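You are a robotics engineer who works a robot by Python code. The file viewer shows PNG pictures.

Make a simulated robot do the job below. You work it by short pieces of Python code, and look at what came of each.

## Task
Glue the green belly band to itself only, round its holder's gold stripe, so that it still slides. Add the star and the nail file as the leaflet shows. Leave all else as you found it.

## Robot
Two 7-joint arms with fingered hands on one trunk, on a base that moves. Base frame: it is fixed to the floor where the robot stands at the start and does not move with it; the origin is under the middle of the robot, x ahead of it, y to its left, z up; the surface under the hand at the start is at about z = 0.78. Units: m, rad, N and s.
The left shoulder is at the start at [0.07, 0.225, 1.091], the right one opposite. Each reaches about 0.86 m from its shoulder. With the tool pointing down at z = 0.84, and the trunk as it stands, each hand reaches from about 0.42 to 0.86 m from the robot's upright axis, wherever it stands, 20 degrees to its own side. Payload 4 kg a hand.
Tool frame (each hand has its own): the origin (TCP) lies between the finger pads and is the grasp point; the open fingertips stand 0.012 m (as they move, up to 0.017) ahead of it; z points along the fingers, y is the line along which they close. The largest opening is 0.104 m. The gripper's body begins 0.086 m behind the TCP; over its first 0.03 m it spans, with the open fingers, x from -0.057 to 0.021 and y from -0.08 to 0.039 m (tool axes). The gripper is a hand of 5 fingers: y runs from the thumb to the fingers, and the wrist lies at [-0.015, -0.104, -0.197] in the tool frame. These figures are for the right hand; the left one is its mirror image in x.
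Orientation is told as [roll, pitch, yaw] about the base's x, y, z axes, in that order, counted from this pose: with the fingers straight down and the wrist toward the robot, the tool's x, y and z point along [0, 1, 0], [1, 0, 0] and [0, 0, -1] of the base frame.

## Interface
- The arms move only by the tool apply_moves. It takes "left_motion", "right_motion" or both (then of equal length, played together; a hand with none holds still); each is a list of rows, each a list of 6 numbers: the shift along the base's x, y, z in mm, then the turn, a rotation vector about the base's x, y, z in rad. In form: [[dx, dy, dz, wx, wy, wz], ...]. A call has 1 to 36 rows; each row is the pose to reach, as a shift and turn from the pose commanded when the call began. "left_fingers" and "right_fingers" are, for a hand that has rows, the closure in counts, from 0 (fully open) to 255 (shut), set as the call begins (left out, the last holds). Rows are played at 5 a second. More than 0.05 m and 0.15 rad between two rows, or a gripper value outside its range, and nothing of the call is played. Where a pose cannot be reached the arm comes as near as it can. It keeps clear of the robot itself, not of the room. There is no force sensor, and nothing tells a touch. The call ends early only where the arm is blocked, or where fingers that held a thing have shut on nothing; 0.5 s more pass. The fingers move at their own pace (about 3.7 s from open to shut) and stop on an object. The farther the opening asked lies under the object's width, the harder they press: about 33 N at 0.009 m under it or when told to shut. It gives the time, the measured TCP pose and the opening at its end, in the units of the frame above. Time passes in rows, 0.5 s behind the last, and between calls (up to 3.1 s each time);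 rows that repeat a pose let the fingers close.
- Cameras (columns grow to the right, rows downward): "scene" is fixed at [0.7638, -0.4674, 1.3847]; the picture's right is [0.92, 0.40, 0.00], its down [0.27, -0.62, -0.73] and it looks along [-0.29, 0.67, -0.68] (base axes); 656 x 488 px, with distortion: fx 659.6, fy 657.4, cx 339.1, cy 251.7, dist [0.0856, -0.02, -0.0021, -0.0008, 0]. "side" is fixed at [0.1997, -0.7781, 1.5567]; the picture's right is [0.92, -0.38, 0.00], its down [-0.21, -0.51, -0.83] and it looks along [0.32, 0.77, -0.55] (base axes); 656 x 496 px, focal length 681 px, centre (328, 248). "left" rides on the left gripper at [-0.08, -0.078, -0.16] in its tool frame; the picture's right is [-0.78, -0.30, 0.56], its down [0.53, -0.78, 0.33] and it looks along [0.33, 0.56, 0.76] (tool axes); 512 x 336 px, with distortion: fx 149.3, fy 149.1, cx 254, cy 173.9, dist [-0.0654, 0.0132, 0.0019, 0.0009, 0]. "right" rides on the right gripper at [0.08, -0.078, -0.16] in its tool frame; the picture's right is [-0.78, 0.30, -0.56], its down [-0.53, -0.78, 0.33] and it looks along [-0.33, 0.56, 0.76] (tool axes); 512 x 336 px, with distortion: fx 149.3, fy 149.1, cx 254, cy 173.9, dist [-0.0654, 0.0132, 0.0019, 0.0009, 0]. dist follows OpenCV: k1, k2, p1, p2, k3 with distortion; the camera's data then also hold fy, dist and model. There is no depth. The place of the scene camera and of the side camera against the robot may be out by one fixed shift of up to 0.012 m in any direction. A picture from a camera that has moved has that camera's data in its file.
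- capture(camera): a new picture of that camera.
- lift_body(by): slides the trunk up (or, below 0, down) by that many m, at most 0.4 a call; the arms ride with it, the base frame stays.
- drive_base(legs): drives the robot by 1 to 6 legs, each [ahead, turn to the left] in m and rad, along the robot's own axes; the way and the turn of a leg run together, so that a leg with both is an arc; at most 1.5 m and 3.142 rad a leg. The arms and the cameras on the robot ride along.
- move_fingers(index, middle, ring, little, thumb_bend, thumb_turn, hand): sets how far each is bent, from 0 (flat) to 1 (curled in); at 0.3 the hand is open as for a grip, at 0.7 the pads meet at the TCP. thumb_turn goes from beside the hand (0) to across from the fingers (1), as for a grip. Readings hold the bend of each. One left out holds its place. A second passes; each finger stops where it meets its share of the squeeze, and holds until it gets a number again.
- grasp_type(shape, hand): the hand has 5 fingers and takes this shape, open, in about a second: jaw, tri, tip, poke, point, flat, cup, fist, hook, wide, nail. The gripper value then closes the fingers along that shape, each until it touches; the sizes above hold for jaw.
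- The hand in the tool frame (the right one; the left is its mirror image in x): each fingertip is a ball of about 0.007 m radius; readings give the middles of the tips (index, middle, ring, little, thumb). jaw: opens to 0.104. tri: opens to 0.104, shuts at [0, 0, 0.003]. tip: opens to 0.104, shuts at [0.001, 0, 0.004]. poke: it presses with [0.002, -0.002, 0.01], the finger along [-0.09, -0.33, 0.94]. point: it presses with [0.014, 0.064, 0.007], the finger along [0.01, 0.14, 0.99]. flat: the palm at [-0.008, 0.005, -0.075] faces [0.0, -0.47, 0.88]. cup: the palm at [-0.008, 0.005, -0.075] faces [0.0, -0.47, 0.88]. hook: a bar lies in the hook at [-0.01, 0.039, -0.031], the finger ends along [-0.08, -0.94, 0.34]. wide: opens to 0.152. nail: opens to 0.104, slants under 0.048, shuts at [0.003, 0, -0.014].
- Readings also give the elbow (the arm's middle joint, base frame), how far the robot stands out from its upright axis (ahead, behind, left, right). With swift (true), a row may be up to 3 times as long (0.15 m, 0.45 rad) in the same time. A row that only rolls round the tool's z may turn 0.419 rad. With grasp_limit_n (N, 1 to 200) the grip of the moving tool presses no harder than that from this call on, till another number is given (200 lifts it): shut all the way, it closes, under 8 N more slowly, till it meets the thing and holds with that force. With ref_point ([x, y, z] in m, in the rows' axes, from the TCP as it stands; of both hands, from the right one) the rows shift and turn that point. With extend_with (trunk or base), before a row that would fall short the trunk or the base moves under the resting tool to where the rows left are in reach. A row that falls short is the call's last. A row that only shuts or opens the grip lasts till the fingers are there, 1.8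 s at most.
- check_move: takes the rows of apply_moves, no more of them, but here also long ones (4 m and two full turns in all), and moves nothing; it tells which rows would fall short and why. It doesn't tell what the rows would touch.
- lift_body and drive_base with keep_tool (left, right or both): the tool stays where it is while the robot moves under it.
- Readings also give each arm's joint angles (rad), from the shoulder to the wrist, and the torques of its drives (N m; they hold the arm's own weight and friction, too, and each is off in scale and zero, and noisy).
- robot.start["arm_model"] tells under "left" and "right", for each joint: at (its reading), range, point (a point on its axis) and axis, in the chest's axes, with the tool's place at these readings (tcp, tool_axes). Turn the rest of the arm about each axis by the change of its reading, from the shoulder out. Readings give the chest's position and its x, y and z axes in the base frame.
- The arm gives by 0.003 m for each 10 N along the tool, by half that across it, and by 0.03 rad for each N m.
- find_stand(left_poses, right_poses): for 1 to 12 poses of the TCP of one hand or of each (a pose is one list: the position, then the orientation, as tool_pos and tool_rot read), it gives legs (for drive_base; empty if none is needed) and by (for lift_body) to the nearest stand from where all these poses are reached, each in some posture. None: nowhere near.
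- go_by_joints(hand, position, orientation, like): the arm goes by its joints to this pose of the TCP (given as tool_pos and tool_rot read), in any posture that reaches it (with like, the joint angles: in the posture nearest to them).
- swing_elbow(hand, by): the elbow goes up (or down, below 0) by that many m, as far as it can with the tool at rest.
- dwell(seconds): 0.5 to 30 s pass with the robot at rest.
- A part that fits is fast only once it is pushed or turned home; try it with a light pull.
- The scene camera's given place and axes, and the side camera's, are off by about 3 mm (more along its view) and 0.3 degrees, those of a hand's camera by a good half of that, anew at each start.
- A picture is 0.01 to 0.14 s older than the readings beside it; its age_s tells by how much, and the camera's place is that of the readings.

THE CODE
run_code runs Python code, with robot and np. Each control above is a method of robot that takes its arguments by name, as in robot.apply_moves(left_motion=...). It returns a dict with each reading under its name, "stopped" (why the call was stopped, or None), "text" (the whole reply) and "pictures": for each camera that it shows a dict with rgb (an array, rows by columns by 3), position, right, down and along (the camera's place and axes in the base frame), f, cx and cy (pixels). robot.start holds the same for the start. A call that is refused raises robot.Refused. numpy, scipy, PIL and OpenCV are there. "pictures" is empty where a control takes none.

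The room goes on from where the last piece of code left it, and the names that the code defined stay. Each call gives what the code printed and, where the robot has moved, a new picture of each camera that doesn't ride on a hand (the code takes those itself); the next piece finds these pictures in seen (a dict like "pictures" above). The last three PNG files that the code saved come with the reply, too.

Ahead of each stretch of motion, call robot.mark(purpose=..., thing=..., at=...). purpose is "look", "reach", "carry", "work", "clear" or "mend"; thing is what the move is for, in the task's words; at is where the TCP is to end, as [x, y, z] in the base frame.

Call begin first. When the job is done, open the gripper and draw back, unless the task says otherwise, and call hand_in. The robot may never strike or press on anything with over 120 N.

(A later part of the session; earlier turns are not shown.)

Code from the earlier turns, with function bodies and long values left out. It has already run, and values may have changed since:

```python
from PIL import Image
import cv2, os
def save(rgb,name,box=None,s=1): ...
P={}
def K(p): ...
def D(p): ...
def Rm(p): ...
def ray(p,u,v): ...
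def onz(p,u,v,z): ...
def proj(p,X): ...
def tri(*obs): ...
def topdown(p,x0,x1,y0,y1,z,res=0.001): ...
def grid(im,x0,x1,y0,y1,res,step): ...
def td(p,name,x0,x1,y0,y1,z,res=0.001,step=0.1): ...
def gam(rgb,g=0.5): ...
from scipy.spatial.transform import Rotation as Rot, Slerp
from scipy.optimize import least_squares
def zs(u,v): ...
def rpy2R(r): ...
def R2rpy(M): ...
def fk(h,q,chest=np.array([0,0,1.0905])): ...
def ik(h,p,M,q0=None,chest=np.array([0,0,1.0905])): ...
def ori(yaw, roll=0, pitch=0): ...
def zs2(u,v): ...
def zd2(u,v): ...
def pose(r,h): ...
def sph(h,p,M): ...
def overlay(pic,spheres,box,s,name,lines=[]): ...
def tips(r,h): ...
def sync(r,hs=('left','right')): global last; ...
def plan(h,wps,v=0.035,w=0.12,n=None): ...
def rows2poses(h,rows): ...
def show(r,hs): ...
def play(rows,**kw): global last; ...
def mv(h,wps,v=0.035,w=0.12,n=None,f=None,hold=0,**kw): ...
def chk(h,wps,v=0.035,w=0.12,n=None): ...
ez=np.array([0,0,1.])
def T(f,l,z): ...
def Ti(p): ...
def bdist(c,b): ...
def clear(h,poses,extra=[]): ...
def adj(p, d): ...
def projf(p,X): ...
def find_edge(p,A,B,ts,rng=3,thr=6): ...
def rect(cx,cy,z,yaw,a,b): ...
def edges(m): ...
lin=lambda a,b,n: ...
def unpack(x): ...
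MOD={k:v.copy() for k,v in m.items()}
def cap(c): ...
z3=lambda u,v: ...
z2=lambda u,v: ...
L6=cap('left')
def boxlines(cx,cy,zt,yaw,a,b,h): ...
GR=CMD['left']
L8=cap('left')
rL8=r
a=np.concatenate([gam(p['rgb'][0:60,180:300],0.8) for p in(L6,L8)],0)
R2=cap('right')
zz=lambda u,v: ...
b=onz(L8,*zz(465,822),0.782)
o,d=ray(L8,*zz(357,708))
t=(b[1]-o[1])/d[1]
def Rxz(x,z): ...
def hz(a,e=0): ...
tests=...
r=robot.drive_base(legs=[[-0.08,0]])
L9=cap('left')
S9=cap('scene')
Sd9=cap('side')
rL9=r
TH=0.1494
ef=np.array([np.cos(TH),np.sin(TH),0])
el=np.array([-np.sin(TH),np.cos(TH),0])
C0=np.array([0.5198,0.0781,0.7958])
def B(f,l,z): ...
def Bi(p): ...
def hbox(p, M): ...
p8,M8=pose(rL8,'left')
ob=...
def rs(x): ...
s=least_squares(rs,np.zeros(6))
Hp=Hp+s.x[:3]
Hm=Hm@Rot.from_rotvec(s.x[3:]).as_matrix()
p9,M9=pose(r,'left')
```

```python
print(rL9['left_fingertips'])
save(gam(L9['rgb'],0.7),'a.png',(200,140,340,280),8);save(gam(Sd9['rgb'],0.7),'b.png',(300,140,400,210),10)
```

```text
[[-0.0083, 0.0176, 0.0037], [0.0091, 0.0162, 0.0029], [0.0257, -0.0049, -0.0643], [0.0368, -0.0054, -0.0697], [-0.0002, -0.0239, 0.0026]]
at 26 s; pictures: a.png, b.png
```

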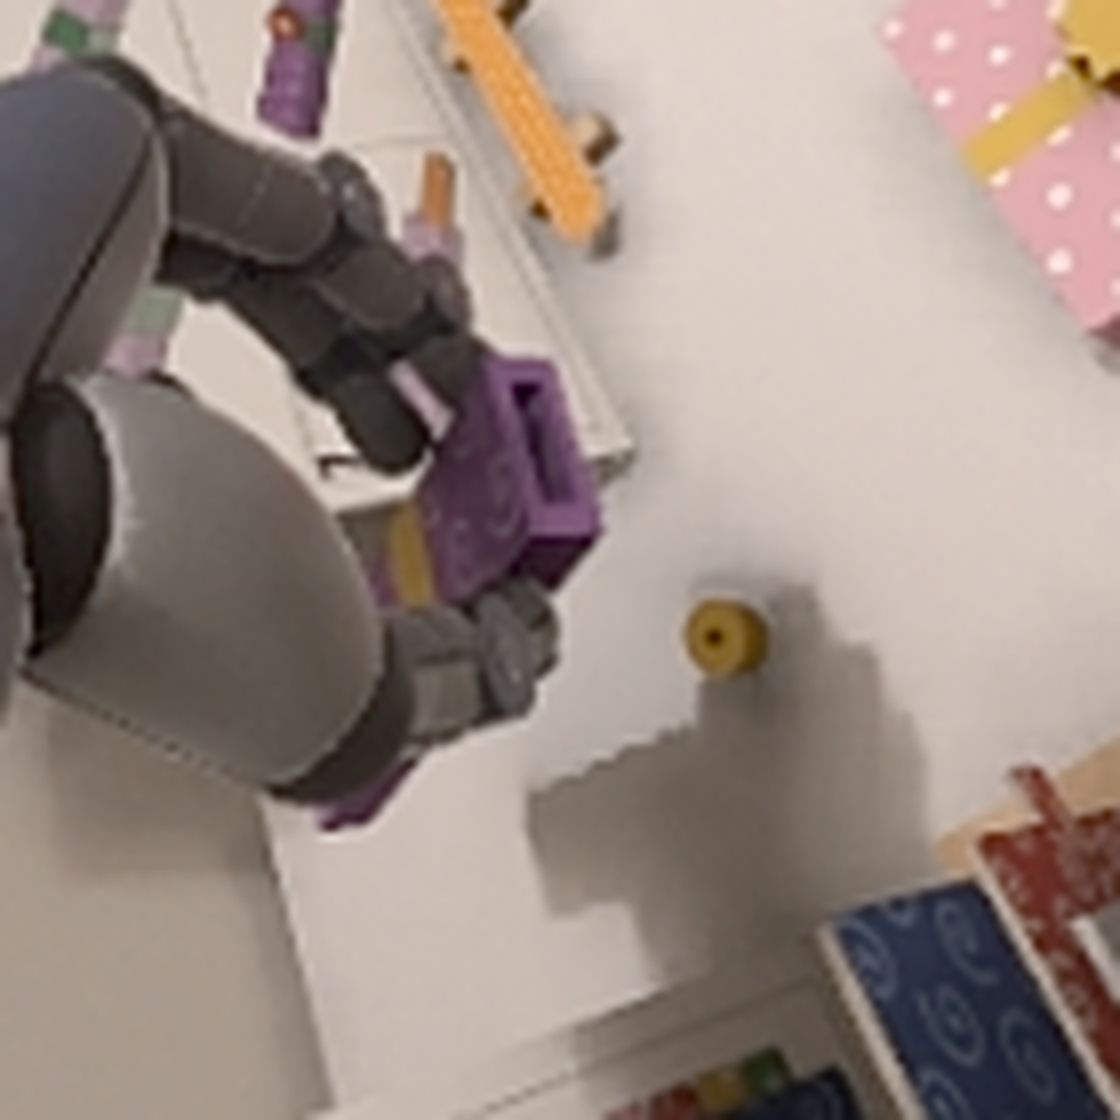

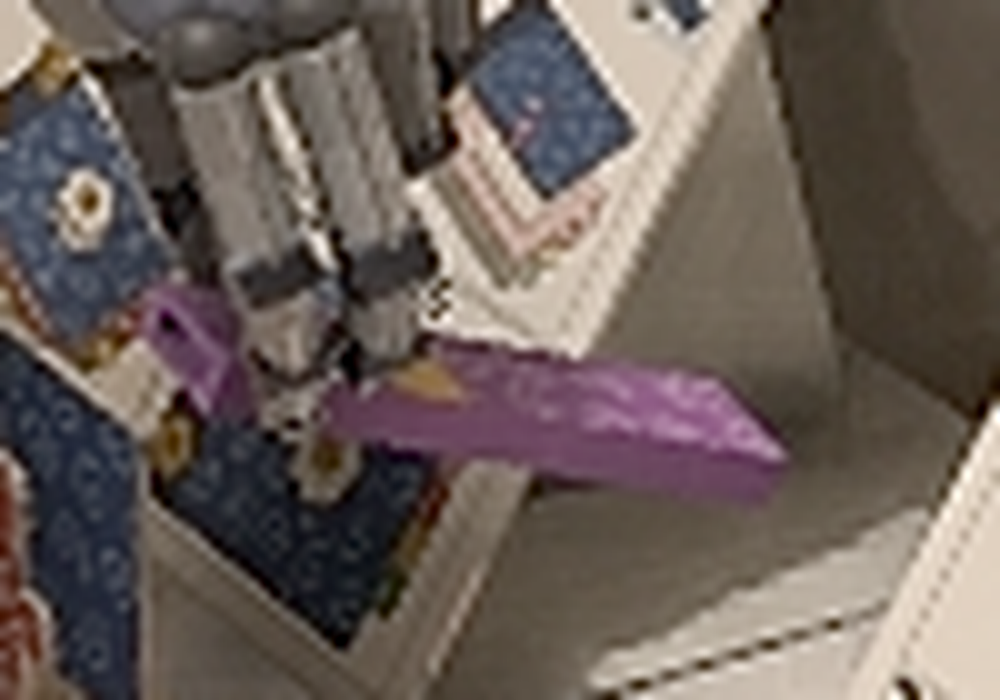

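```python
Mp=ori(10,20,-2)
rl=plan('left',[([0.60,0.275,0.955],ori(-60,17,-2)),(B(2,-27,140),Mp)],n=17)
rr=plan('right',[([0.47,-0.23,0.95],ori(55,-25))],n=17)
print(np.linalg.norm(np.diff(rl[:,:3],axis=0),axis=1).max(),np.linalg.norm(np.diff(rl[:,3:],axis=0),axis=1).max())
c=robot.check_move(left_motion=rl.tolist(),right_motion=rr.tolist());print(c['text'])
if c['text'].startswith('every row'):
    r=play({'left':rl,'right':rr});print(r['left_fingertips'])
    L10=cap('left');R10=cap('right');S10=cap('scene');Sd10=cap('side');r10=r
    save(gam(L10['rgb'],0.7),'a.png',(200,140,340,280),7);save(gam(R10['rgb'],0.8),'b.png',None,2.4)
```

```text
24.85114213661593 0.1198913826733515
every row is in reach
left fingertips at the last pose, as now bent (base frame): [[0.547, 0.047, 0.928], [0.542, 0.063, 0.935], [0.52, 0.052, 1.004], [0.519, 0.061, 1.013], [0.504, 0.049, 0.931]]
right fingertips at the last pose, as now bent (base frame): [[0.502, -0.179, 0.944], [0.515, -0.188, 0.95], [0.526, -0.195, 0.961], [0.53, -0.2, 0.984], [0.439, -0.278, 0.947]]
t 29.6 stopped: None chest [0.0254, 0.0008, 1.1614]
left [0.528  0.0511 0.9345] err mm [ 2.2 -0.6 -1.3] rot err [ 0.002  0.    -0.003] w 0.0252 bend [0.61, 0.66, 1.0, 1.0, 0.58, 1.0] 
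  q [1.417, 0.262, -1.531, 1.871, 0.763, -2.004, 1.484] elbow [0.416, 0.2922, 1.1131] 
  tq [16.21, 0.25, 5.67, 1.02, -0.7, -0.39, -0.14]
right [ 0.4714 -0.229   0.9481] err mm [ 1.4  1.  -1.9] rot err [0.001 0.006 0.   ] w 0.1037 bend [0.3, 0.3, 0.3, 0.3, 0.3, 0.97] 
  q [1.08, 1.304, -1.145, 2.417, 0.962, -1.037, 0.098] elbow [0.1915, -0.5374, 1.115] 
  tq [7.81, 3.65, 6.53, 0.4, -0.44, 0.71, 0.02]
[[-0.0083, 0.0176, 0.0037], [0.0095, 0.0149, 0.0026], [0.0257, -0.0049, -0.0643], [0.0368, -0.0054, -0.0697], [0.001, -0.0218, 0.0021]]
at 30 s; pictures: scene, side, a.png, b.png
```

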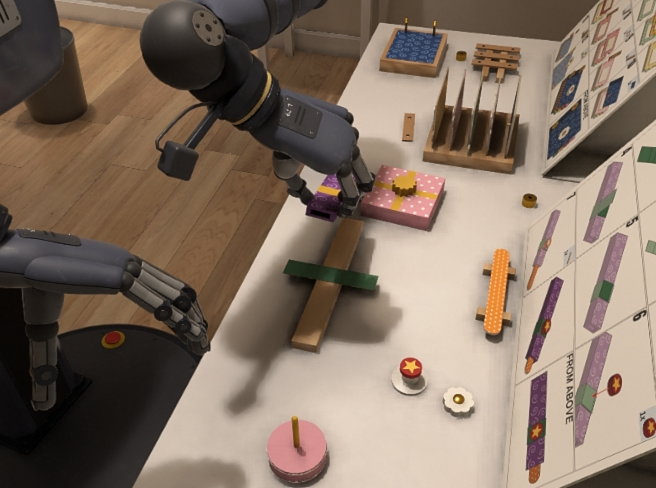

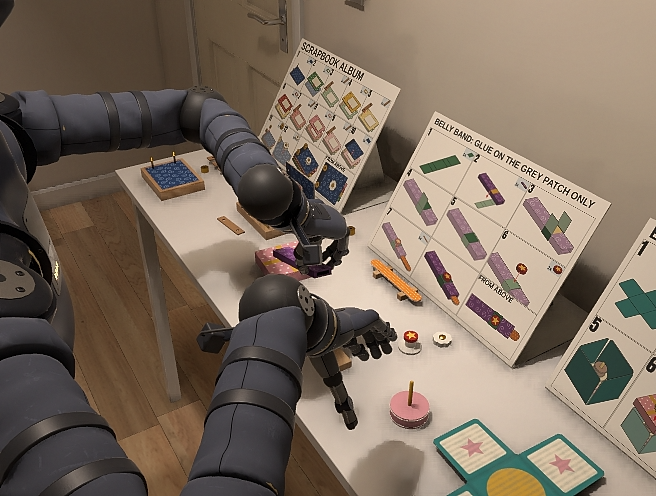

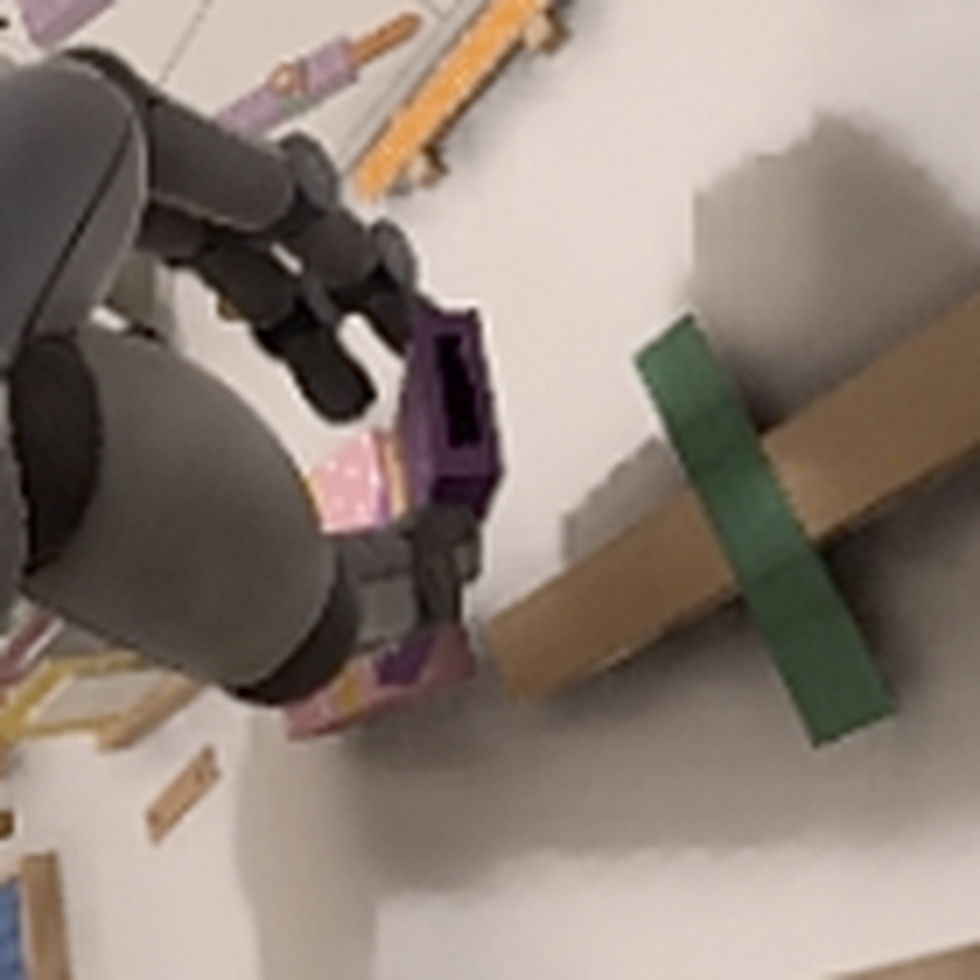

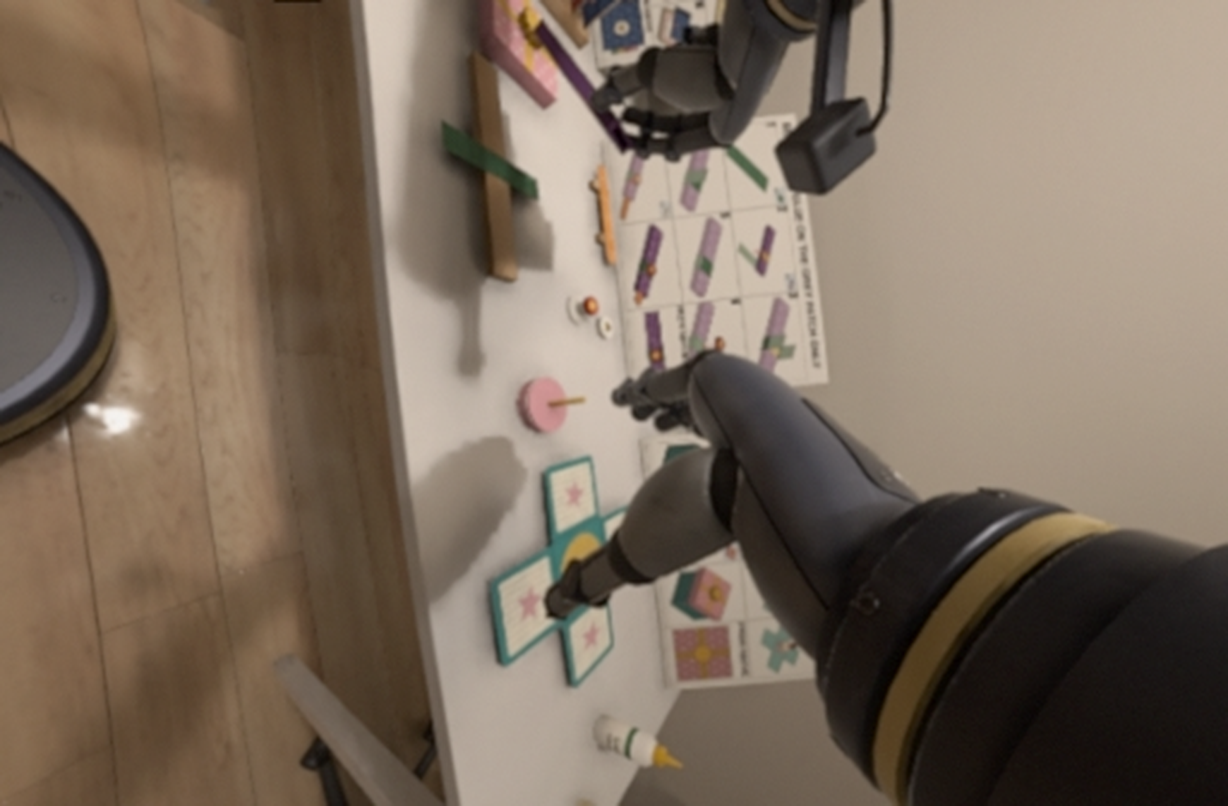

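```python
save(gam(S10['rgb'],0.7),'a.png',(280,155,370,235),11);save(gam(Sd10['rgb'],0.7),'b.png',(260,230,350,290),11);save(gam(R10['rgb'],0.7),'c.png',(200,0,290,80),11)
```

```text
at 30 s; pictures: a.png, b.png, c.png
```

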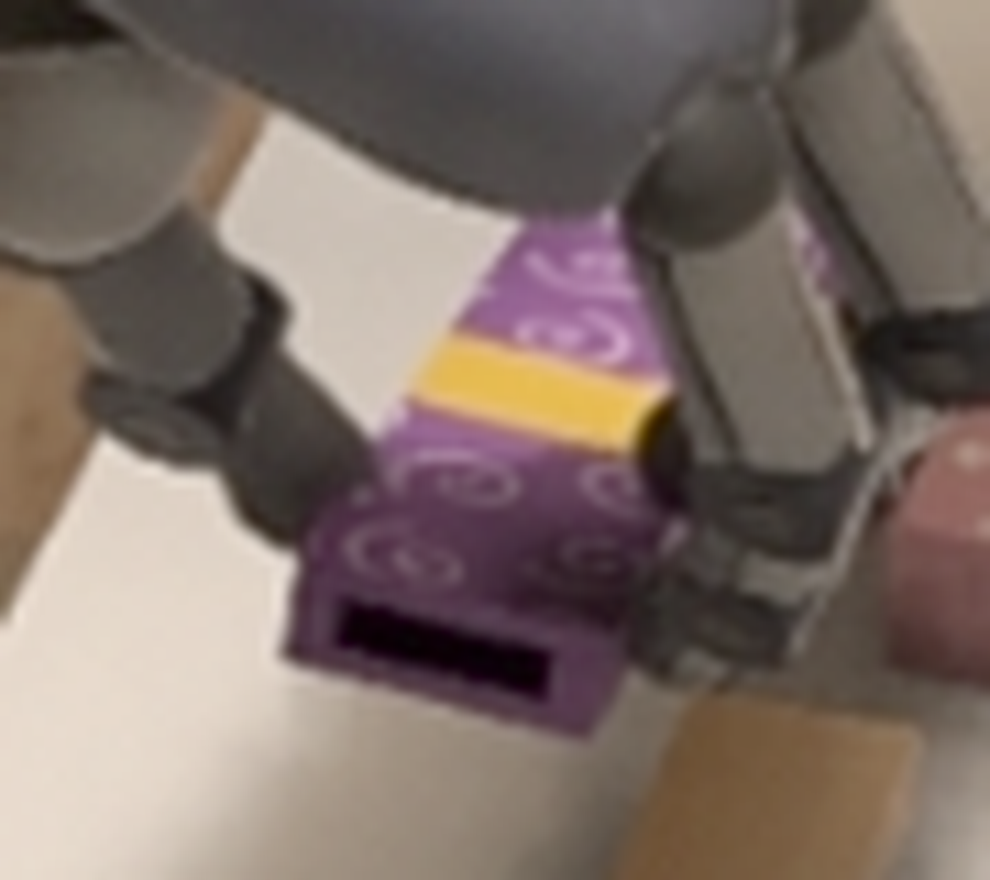

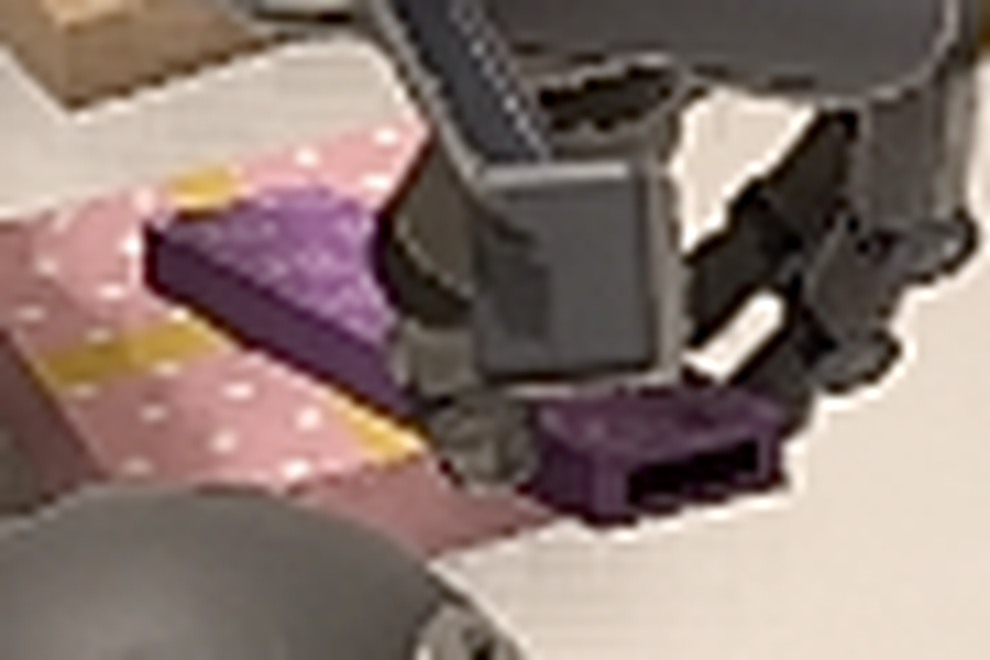

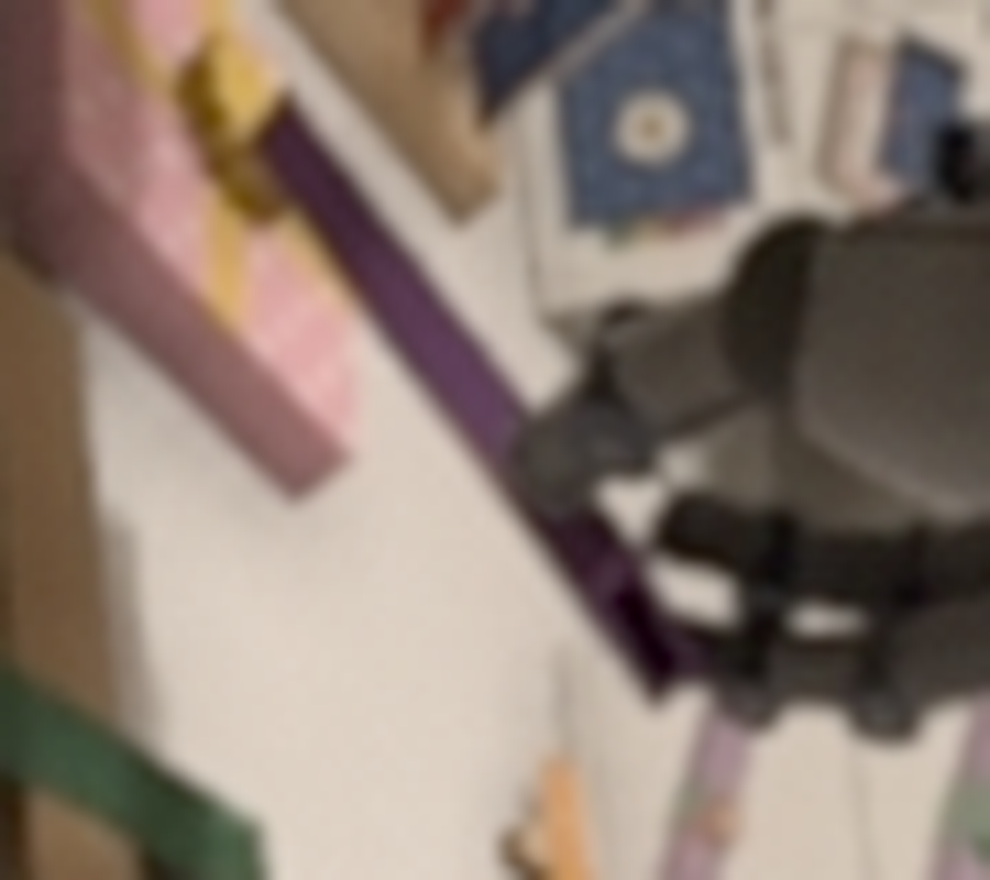

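```python
def Z(x0,y0,s): return lambda u,v:np.array([x0+u/s-.5,y0+v/s-.5])
a=Z(280,155,11);b=Z(260,230,11);c=Z(200,0,11);d=Z(200,140,7)
# (along 0/1, side +1 = toward robot, top 0/1)
ob=[(S10,(0,1,0),a(282,655)),(S10,(0,-1,0),a(590,740)),(S10,(0,1,1),a(303,555)),(S10,(0,-1,1),a(612,636)),(Sd10,(1,1,1),b(147,230)),(Sd10,(1,1,0),b(147,280)),(Sd10,(1,-1,1),b(315,182)),(Sd10,(0,1,0),b(595,525)),(Sd10,(0,-1,0),b(783,482)),(R10,(1,1,1),c(287,97)),(R10,(1,1,0),c(250,150)),(L10,(0,-1,0),d(477,311)),(L10,(0,1,0),d(502,478)),(L10,(0,1,1),d(437,478)),(L10,(0,-1,1),d(423,312))]
def rs(x):
    M=Rot.from_euler('ZYX',x[3:6]).as_matrix()
    return np.concatenate([projf(p,x[:3]+M@(np.array(k)*[x[6],x[7]/2,x[8]]))[0]-u for p,k,u in ob])
s=least_squares(rs,[0.528,0.035,0.935,1.8,0.5,0,.14,.03,.012]);print(s.x,np.degrees(s.x[3:6]),s.fun.round(1))
Hw=Rot.from_euler('ZYX',s.x[3:6]).as_matrix();Hq=s.x[:3]
print('tips in holder',(tips(r10,'left')-Hq)@Hw*1000)
def onplane(p,u,X,n):
    o,dd=ray(p,*u);return o+dd*((X-o)@n)/(dd@n)
for u in[(412,395),(456,333)]: print('stripe',(onplane(S10,a(*u),Hq+Hw[:,2]*s.x[8],Hw[:,2])-Hq)@Hw*1000)
for u in[(343,598),(553,653),(545,703),(333,647)]: print('slot',(onplane(S10,a(*u),Hq,Hw[:,0])-Hq)@Hw*1000)
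```

```text
[0.5282 0.0336 0.9276 1.5689 0.41   0.0062 0.1943 0.0305 0.0114] [89.8935 23.4936  0.3555] [ 1.8 -0.8 -0.6 -1.1  1.5 -1.6 -0.9 -1.6  3.9  2.   4.9  3.5  4.3  2.9
 -0.8 -0.1  0.1 -0.4 -0.2 -6.8 -0.2 -6.9  0.7 -0.2  2.7 -1.4  3.  -0.3
 -0.   0.2]
tips in holder [[ 12.2624 -18.2997   6.7393]
 [ 23.8006 -12.692   19.4186]
 [-13.4976   8.1672  76.8976]
 [ -9.3955  10.4013  88.3344]
 [ 12.4715  22.0587  10.2846]]
stripe [54.3444 29.0617 11.4266]
stripe [80.9554 35.4696 11.4266]
slot [-0.     11.7361  6.041 ]
slot [ -0.     -10.875    6.6046]
slot [ -0.     -10.9422   1.407 ]
slot [-0.     11.9554  0.8355]
at 30 s; pictures: none, as the robot has not moved
```

```python
s=least_squares(lambda x:rs(np.r_[x,.14,.03,.012]),[0.528,0.035,0.935,1.8,0.5,0],loss='soft_l1');print(s.x,np.degrees(s.x[3:6]),s.fun.round(1).reshape(-1,2))
Hw=Rot.from_euler('ZYX',s.x[3:6]).as_matrix();Hq=s.x[:3]
E=edges(MOD);EL=[v for k,v in E.items() if not k.startswith('hold')]
overlay(S10,[(t,.007) for t in tips(r10,'left')],(260,150,460,360),5,'a.png',hbox(Hq,Hw)+EL);overlay(Sd10,[],(240,220,370,310),8,'b.png',hbox(Hq,Hw)+EL);overlay(R10,[],(160,0,290,130),8,'c.png',hbox(Hq,Hw)+EL);
```

```text
[0.5281 0.0337 0.9269 1.738  0.3047 0.1076] [99.5783 17.4603  6.1628] [[  1.3  -0.2]
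 [ -0.3  -0.9]
 [  1.1  -1.1]
 [ -0.3  -1.4]
 [  0.4   1.5]
 [  1.    3.6]
 [  0.5   2.6]
 [ -0.1   0.1]
 [ -0.7   0. ]
 [  5.4 -11.1]
 [  4.3 -10.7]
 [  0.9   1.1]
 [  3.2  -2.2]
 [  3.2  -1.9]
 [  0.1   0.8]]
at 30 s; pictures: a.png, b.png, c.png
```

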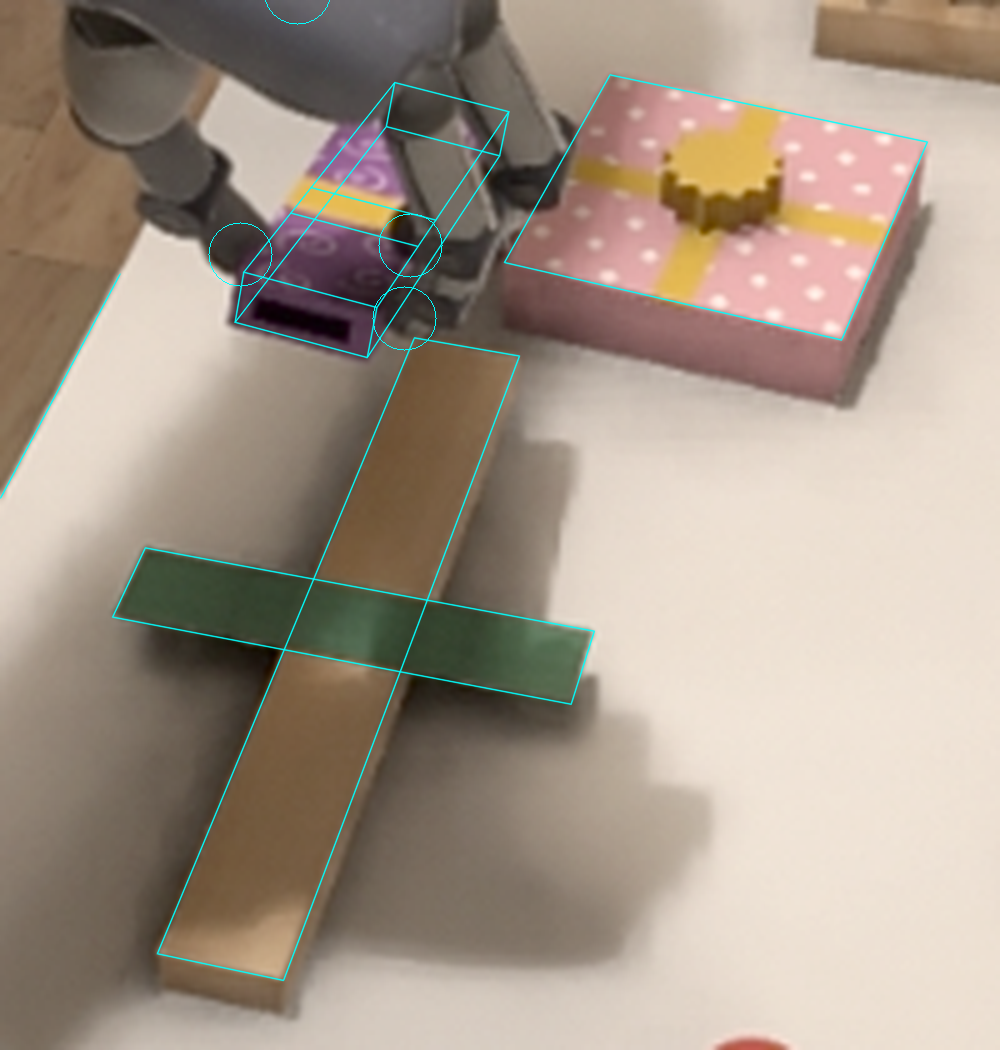

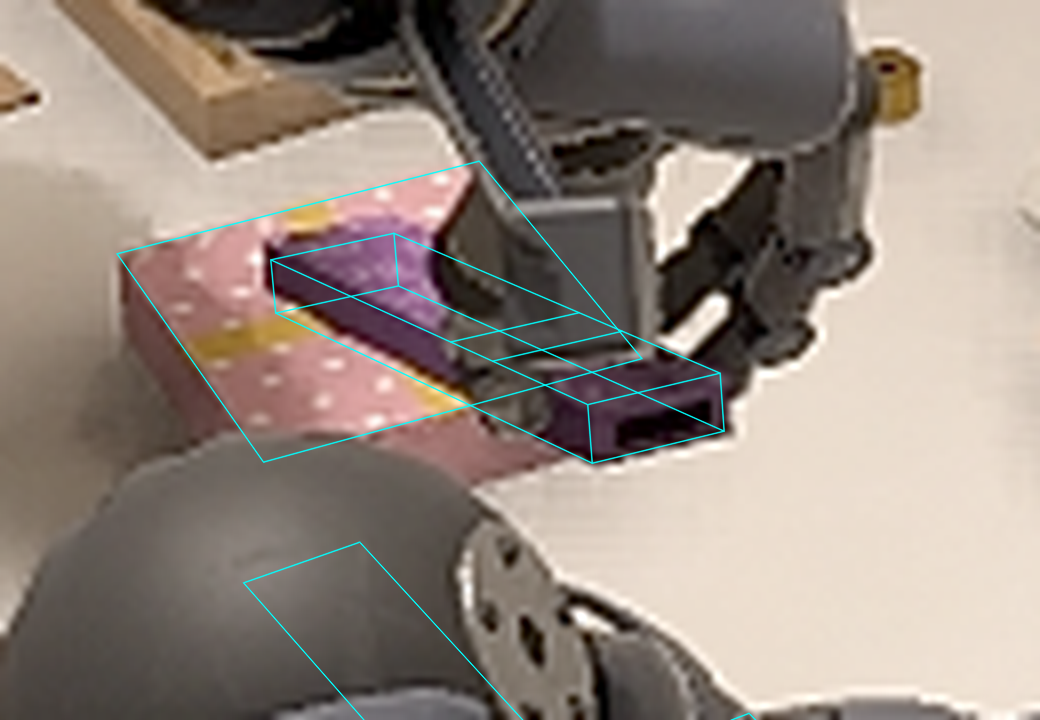

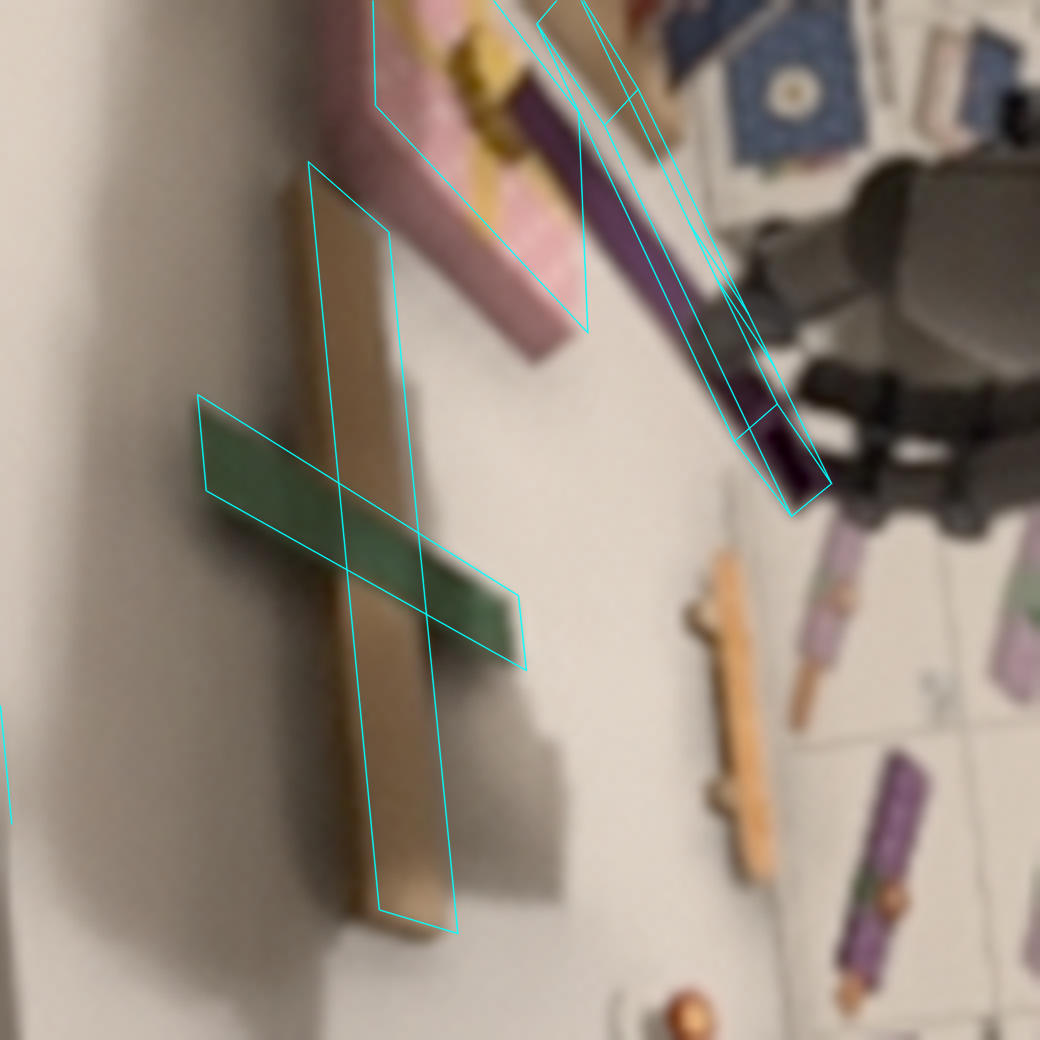

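```python
print(tri((Sd10,*b(147,230)),(R10,*c(287,97))),tri((Sd10,*b(147,280)),(R10,*c(250,150))))
print('with left',tri((Sd10,*b(147,230)),(L10,*d(375,680))),tri((Sd10,*b(147,280)),(L10,*d(412,685))))
print(tri((S10,*a(282,655)),(Sd10,*b(595,525)),(L10,*d(502,478))),tri((S10,*a(590,740)),(Sd10,*b(783,482)),(L10,*d(477,311)),(R10,*c(657,705))))
print([p['age_s'] for p in(S10,Sd10,L10,R10)],R10['position'],L10['position'])
overlay(L10,[(t,.007) for t in tips(r10,'left')],(220,160,340,260),9,'a.png',hbox(Hq,Hw)+EL);
```

```text
(array([0.5114, 0.2092, 0.863 ]), [0.009379348711269688, 0.009379348711269732]) (array([0.5106, 0.2051, 0.8538]), [0.011215383496126819, 0.011215383496126668])
with left (array([0.494 , 0.1602, 0.8894]), [0.013767643231208777, 0.01376764323120863]) (array([0.4859, 0.1281, 0.9026]), [0.01431183021986914, 0.014311830219869042])
(array([0.5124, 0.0325, 0.9295]), [0.001894663983051553, 0.001632581136514726, 0.0032038517812732255]) (array([0.5438, 0.0352, 0.9262]), [0.0011270277866878193, 0.0006751853269806477, 0.0007572651275968287, 0.0012701726306674121])
[0.122, 0.114, 0.023, 0.042] [ 0.3136 -0.2116  1.0613] [ 0.4666 -0.0897  1.0567]
at 30 s; pictures: a.png
```

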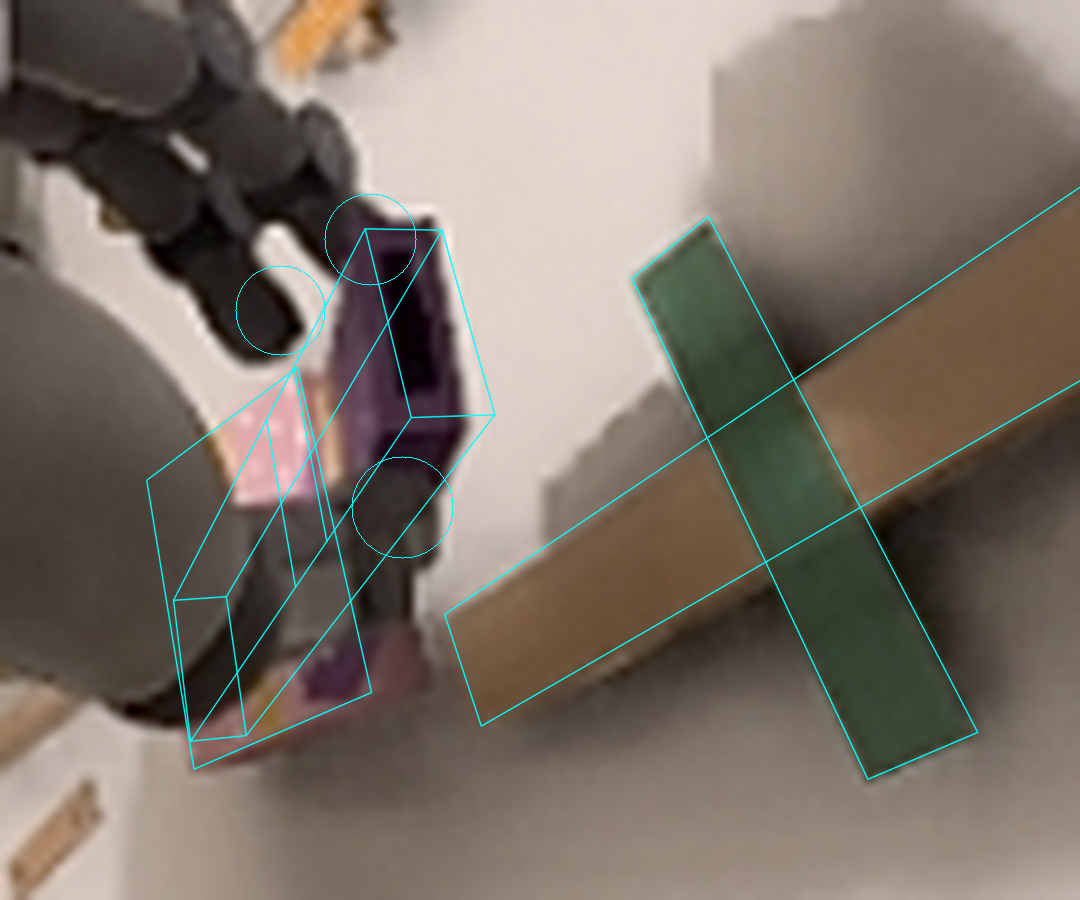

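```python
rr_=robot.capture(camera='left');print(rr_['text'][:900])
L10=cap('left');R10=cap('right');S10=cap('scene');Sd10=cap('side');print([p['age_s'] for p in(S10,Sd10,L10,R10)])
im=[np.array(Image.fromarray(gam(p['rgb'],0.7)).crop(bx).resize((700,700),Image.LANCZOS)) for p,bx in[(S10,(270,155,370,255)),(Sd10,(260,220,360,320)),(R10,(190,0,290,100)),(L10,(220,160,320,260))]]
Image.fromarray(np.concatenate([np.concatenate(im[:2],1),np.concatenate(im[2:],1)],0)).save('a.png')
```

```text
taken
[0.122, 0.114, 0.023, 0.042]
at 30 s; pictures: a.png
```

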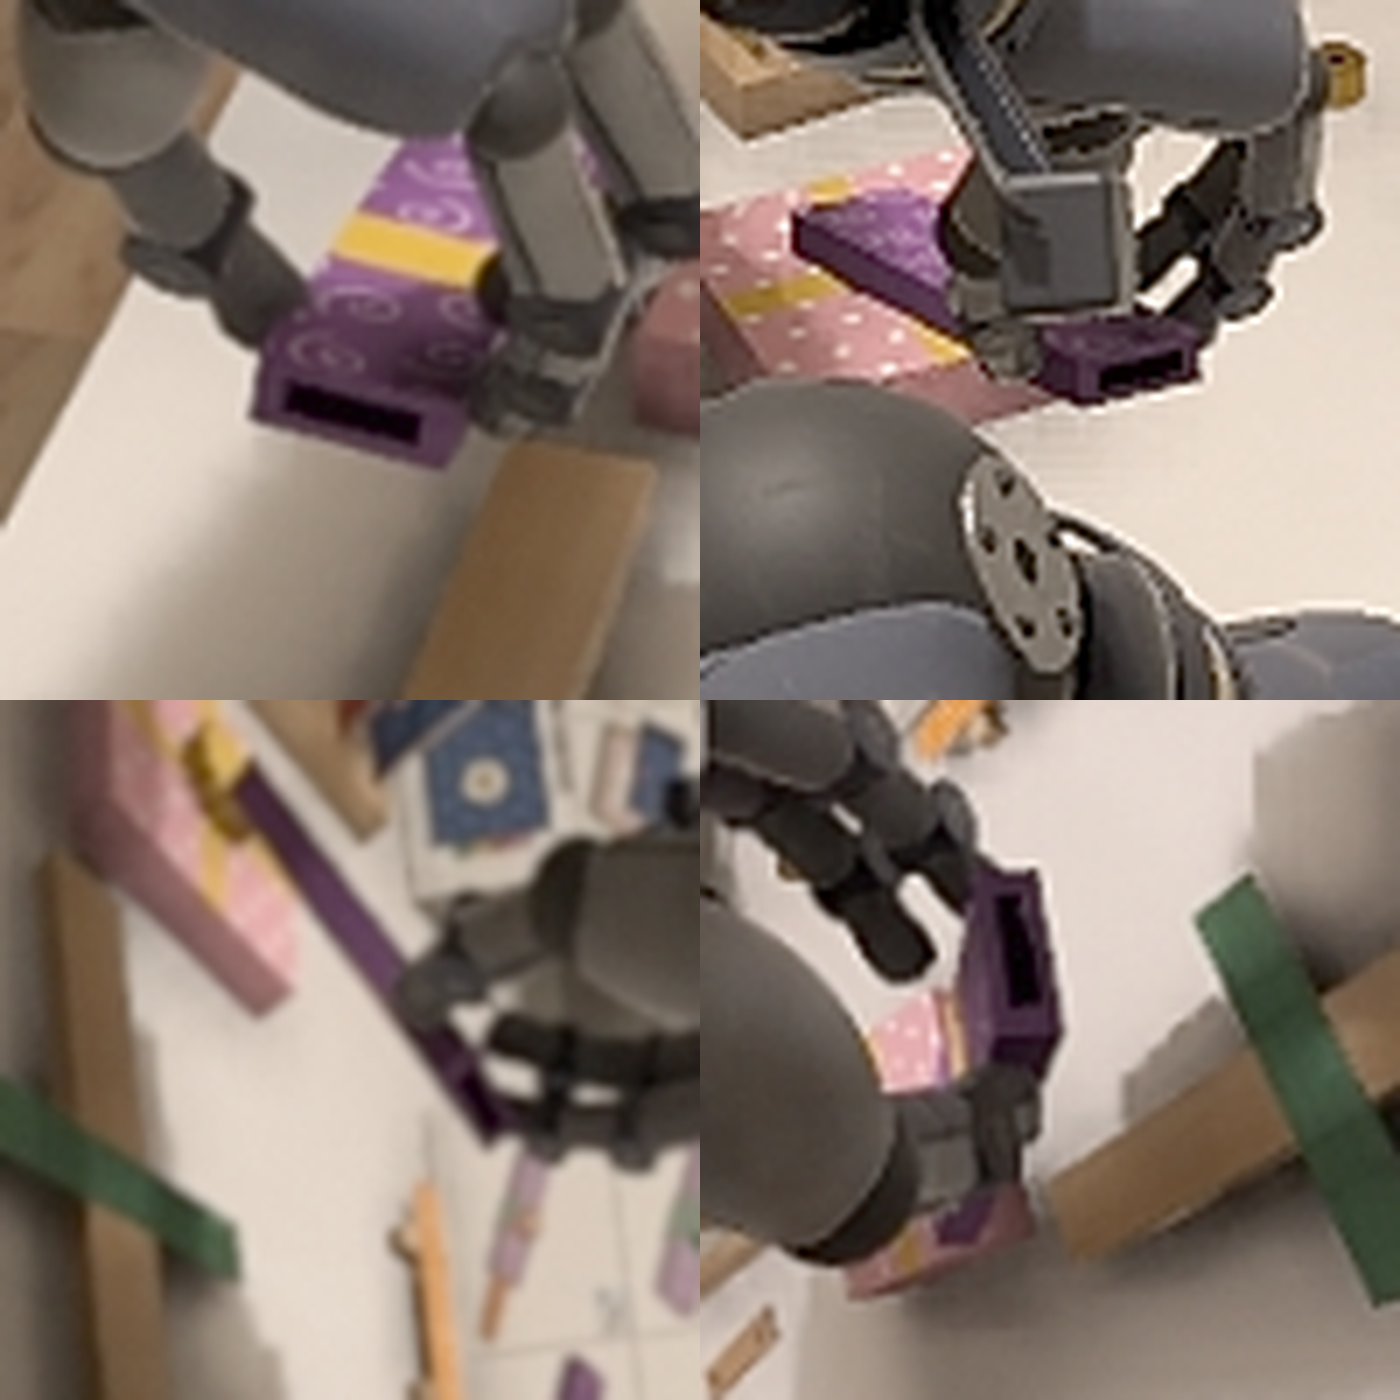

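```python
def four(name,X,half,lines=[],sp=[],g=0.7,size=700):
    ims=[]
    for cn in('scene','side','right','left'):
        p=P[cn];dd=(X-p['position'])@p['along']
        u=projf(p,X)[0]
        if dd<0.02 or not(-30<u[0]<700 and -30<u[1]<520): ims.append(np.zeros((size,size,3),'u1'));continue
        hp=int(max(20,half/dd*p['f']));bx=(int(u[0])-hp,int(u[1])-hp,int(u[0])+hp,int(u[1])+hp);s=size/(2*hp)
        im=np.array(Image.fromarray(gam(p['rgb'],g)).crop(bx).resize((size,size),Image.LANCZOS))
        f=lambda Y:(projf(p,Y)+.5-np.array(bx[:2]))*s
        for l in lines: cv2.polylines(im,[np.round(f(np.array(l))*16).astype('i4')],False,(0,255,255),1,cv2.LINE_AA,4)
        for c_,r_ in sp:
            uu=f(c_)[0];cv2.circle(im,(int(round(uu[0])),int(round(uu[1]))),max(1,int(round(r_/abs((c_-p['position'])@p['along'])*p['f']*s))),(255,255,0),1)
        ZZ[cn]=Z(bx[0],bx[1],s);ims.append(im)
    Image.fromarray(np.concatenate([np.concatenate(ims[:2],1),np.concatenate(ims[2:],1)],0)).save(name)
ZZ={}
def O(u,v,size=700):
    cn=[['scene','side'],['right','left']][int(v>=size)][int(u>=size)];return (P[cn],*ZZ[cn](u%size,v%size))
def capall():
    for cn in('scene','side','right','left'): cap(cn)
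r=robot.dwell(seconds=0.6);last=r;show(r,['left']);print(r['left_fingertips']);capall();four('a.png',B(0,0,70),0.11)
```

```text
t 30.2 stopped: None chest [0.0255, 0.0008, 1.1614]
left [0.5279 0.0511 0.9345] err mm [ 2.1 -0.6 -1.3] rot err [ 0.     0.004 -0.004] w 0.023 bend [0.61, 0.64, 1.0, 1.0, 0.58, 1.0] 
  q [1.417, 0.264, -1.529, 1.871, 0.763, -2.004, 1.48] elbow [0.4144, 0.2922, 1.1076] 
  tq [16.23, 0.45, 5.54, 1.26, -0.67, -0.37, -0.12]
[[-0.0086, 0.0188, 0.0048], [0.0075, 0.0149, 0.0032], [0.0249, -0.0057, -0.0628], [0.0365, -0.0064, -0.0681], [-0.0003, -0.0243, 0.0032]]
at 30 s; pictures: scene, side, a.png
```

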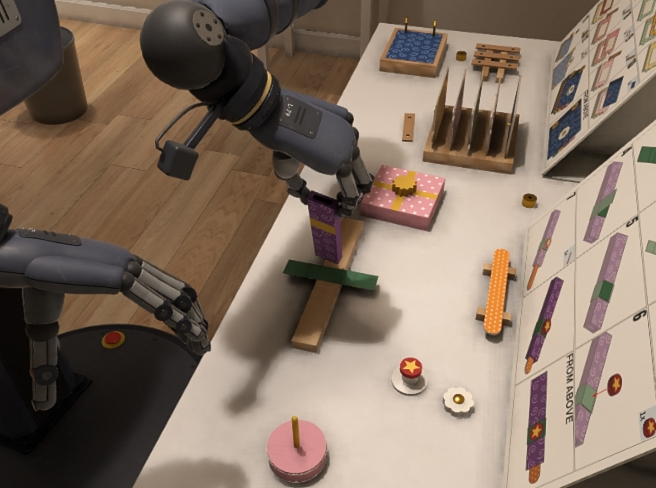

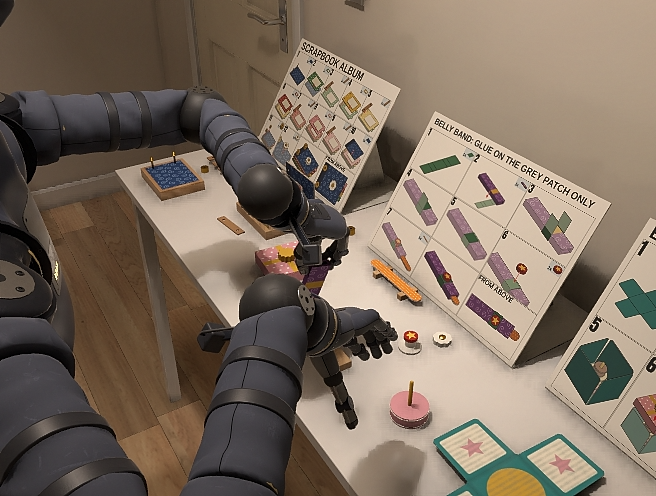

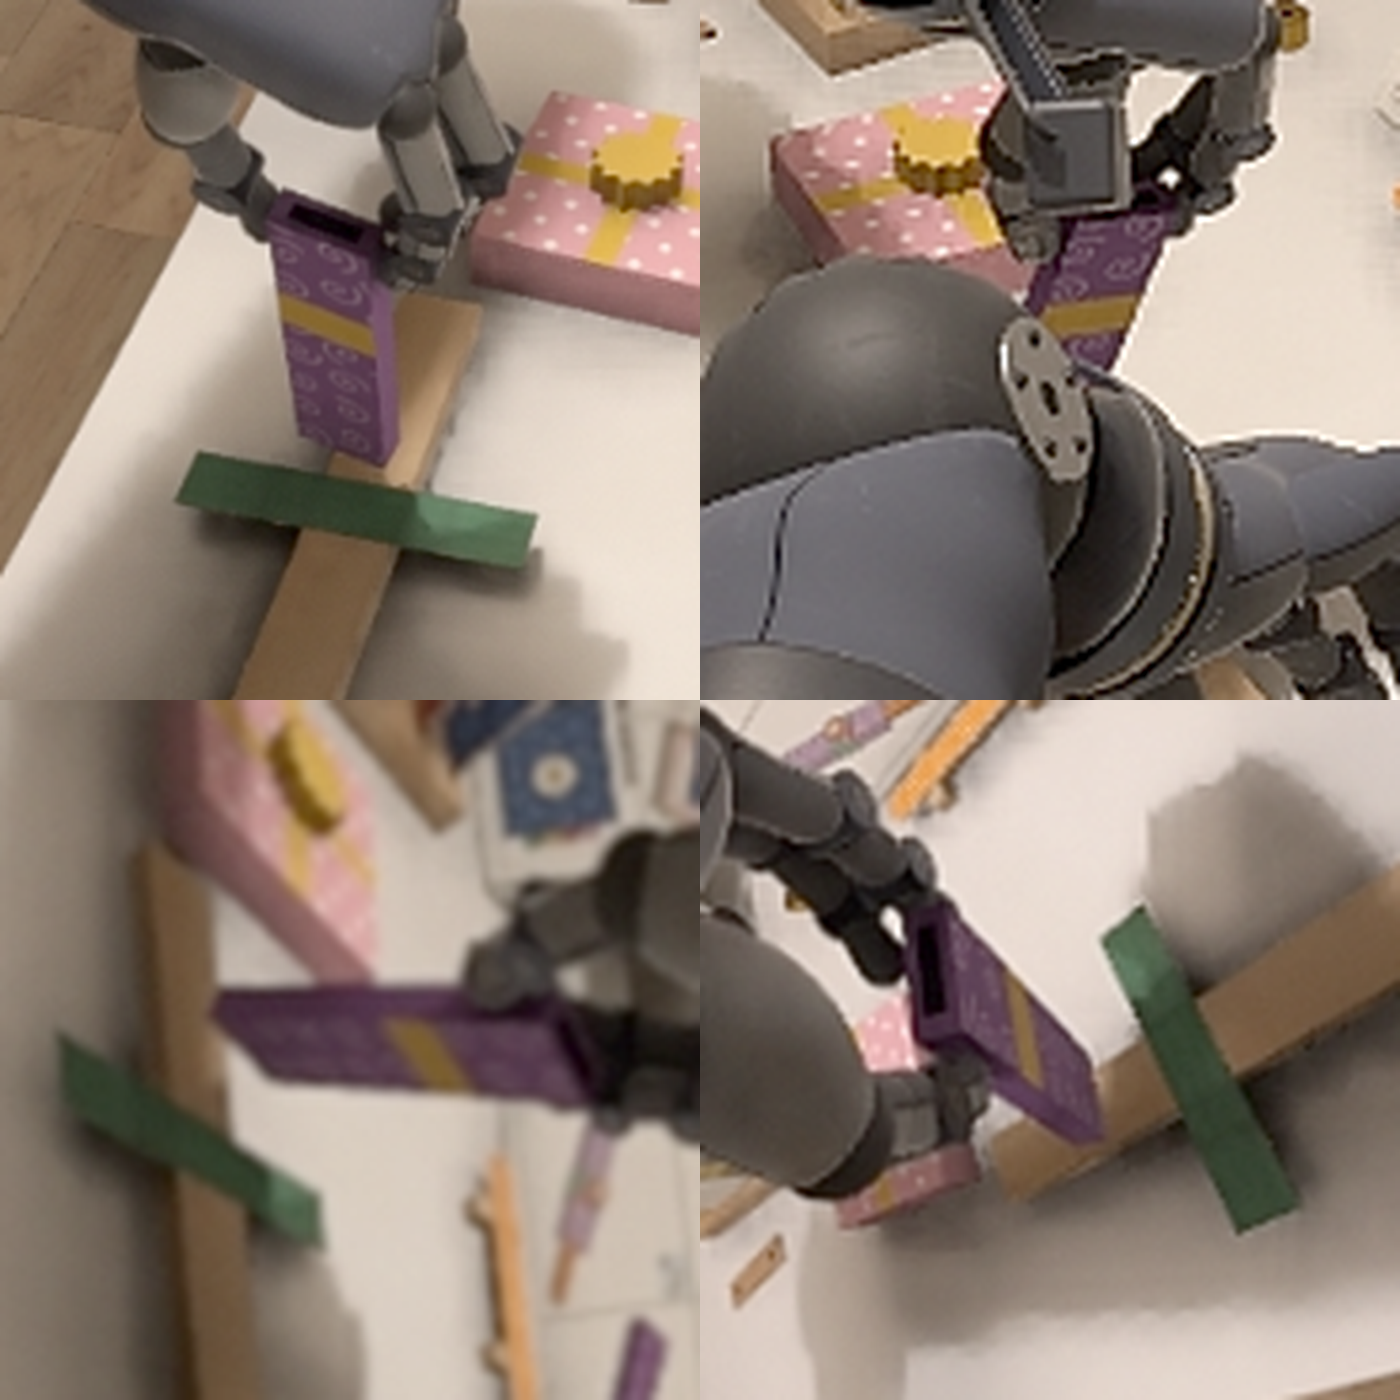

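```python
def oo(k,u,v): p,a_,b_=O(u,v);return (p,k,np.array([a_,b_]))
ob=[oo((0,1,0),268,208),oo((0,-1,0),368,258),oo((0,1,1),281,188),oo((1,1,0),297,434),oo((1,-1,0),382,467),oo((1,-1,1),399,441),oo((1,1,0),213,1017),oo((1,1,1),220,988),oo((1,-1,0),272,1082),oo((0,-1,0),590,1105),oo((1,1,0),1105,1137),oo((1,1,1),1075,1143),oo((1,-1,0),1088,1056),oo((0,-1,0),945,900),oo((0,1,0),958,1030),oo((0,1,1),914,1045),oo((0,-1,0),1180,208)]
s=least_squares(rs,[0.528,0.04,0.94,1.7,1.2,0,.14,.03,.012],loss='soft_l1');print(s.x,np.degrees(s.x[3:6]),s.fun.round(1))
Hw=Rot.from_euler('ZYX',s.x[3:6]).as_matrix();Hq=s.x[:3]
print('tips in holder',(tips(last,'left')-Hq)@Hw*1000);print('axes in table',Ti(Hw.T));print(Bi(Hq),Bi(Hq+Hw[:,0]*s.x[6]),Bi(tips(last,'left')))
four('a.png',B(0,0,70),0.11,hbox(Hq,Hw)+EL)
```

```text
[0.5271 0.037  0.9438 1.8871 1.122  0.4644 0.1347 0.0329 0.0077] [108.1201  64.2861  26.6067] [ -0.2   1.   -0.5   1.9   0.3   0.7   1.4 -10.8   1.1  -7.2  -0.1  -5.2
  -0.5   0.4  -0.1   1.8  -0.3   3.    0.9  -0.2   3.9   1.5   5.5   0.6
   5.6  -1.   -1.    0.1  -4.    1.4  -1.5  -0.7  -0.4   1.4]
tips in holder [[ 16.2835 -22.1034   7.0724]
 [ 16.5845 -13.1117  21.0738]
 [-45.2468  19.6982  34.6207]
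 [-49.3386  24.6888  45.643 ]
 [ 19.5347  21.2583   0.8876]]
axes in table [[-0.0721  0.4279 -0.901 ]
 [-0.9487  0.2494  0.1943]
 [ 0.3079  0.8688  0.3879]]
[  1.1 -41.8 148. ] [-8.6 15.9 26.7] [[ 23.1 -34.2 131.8]
 [ 18.8 -19.6 138.7]
 [ -3.7 -26.1 206. ]
 [ -4.7 -17.1 215. ]
 [-20.2 -27.3 134.9]]
at 30 s; pictures: a.png
```

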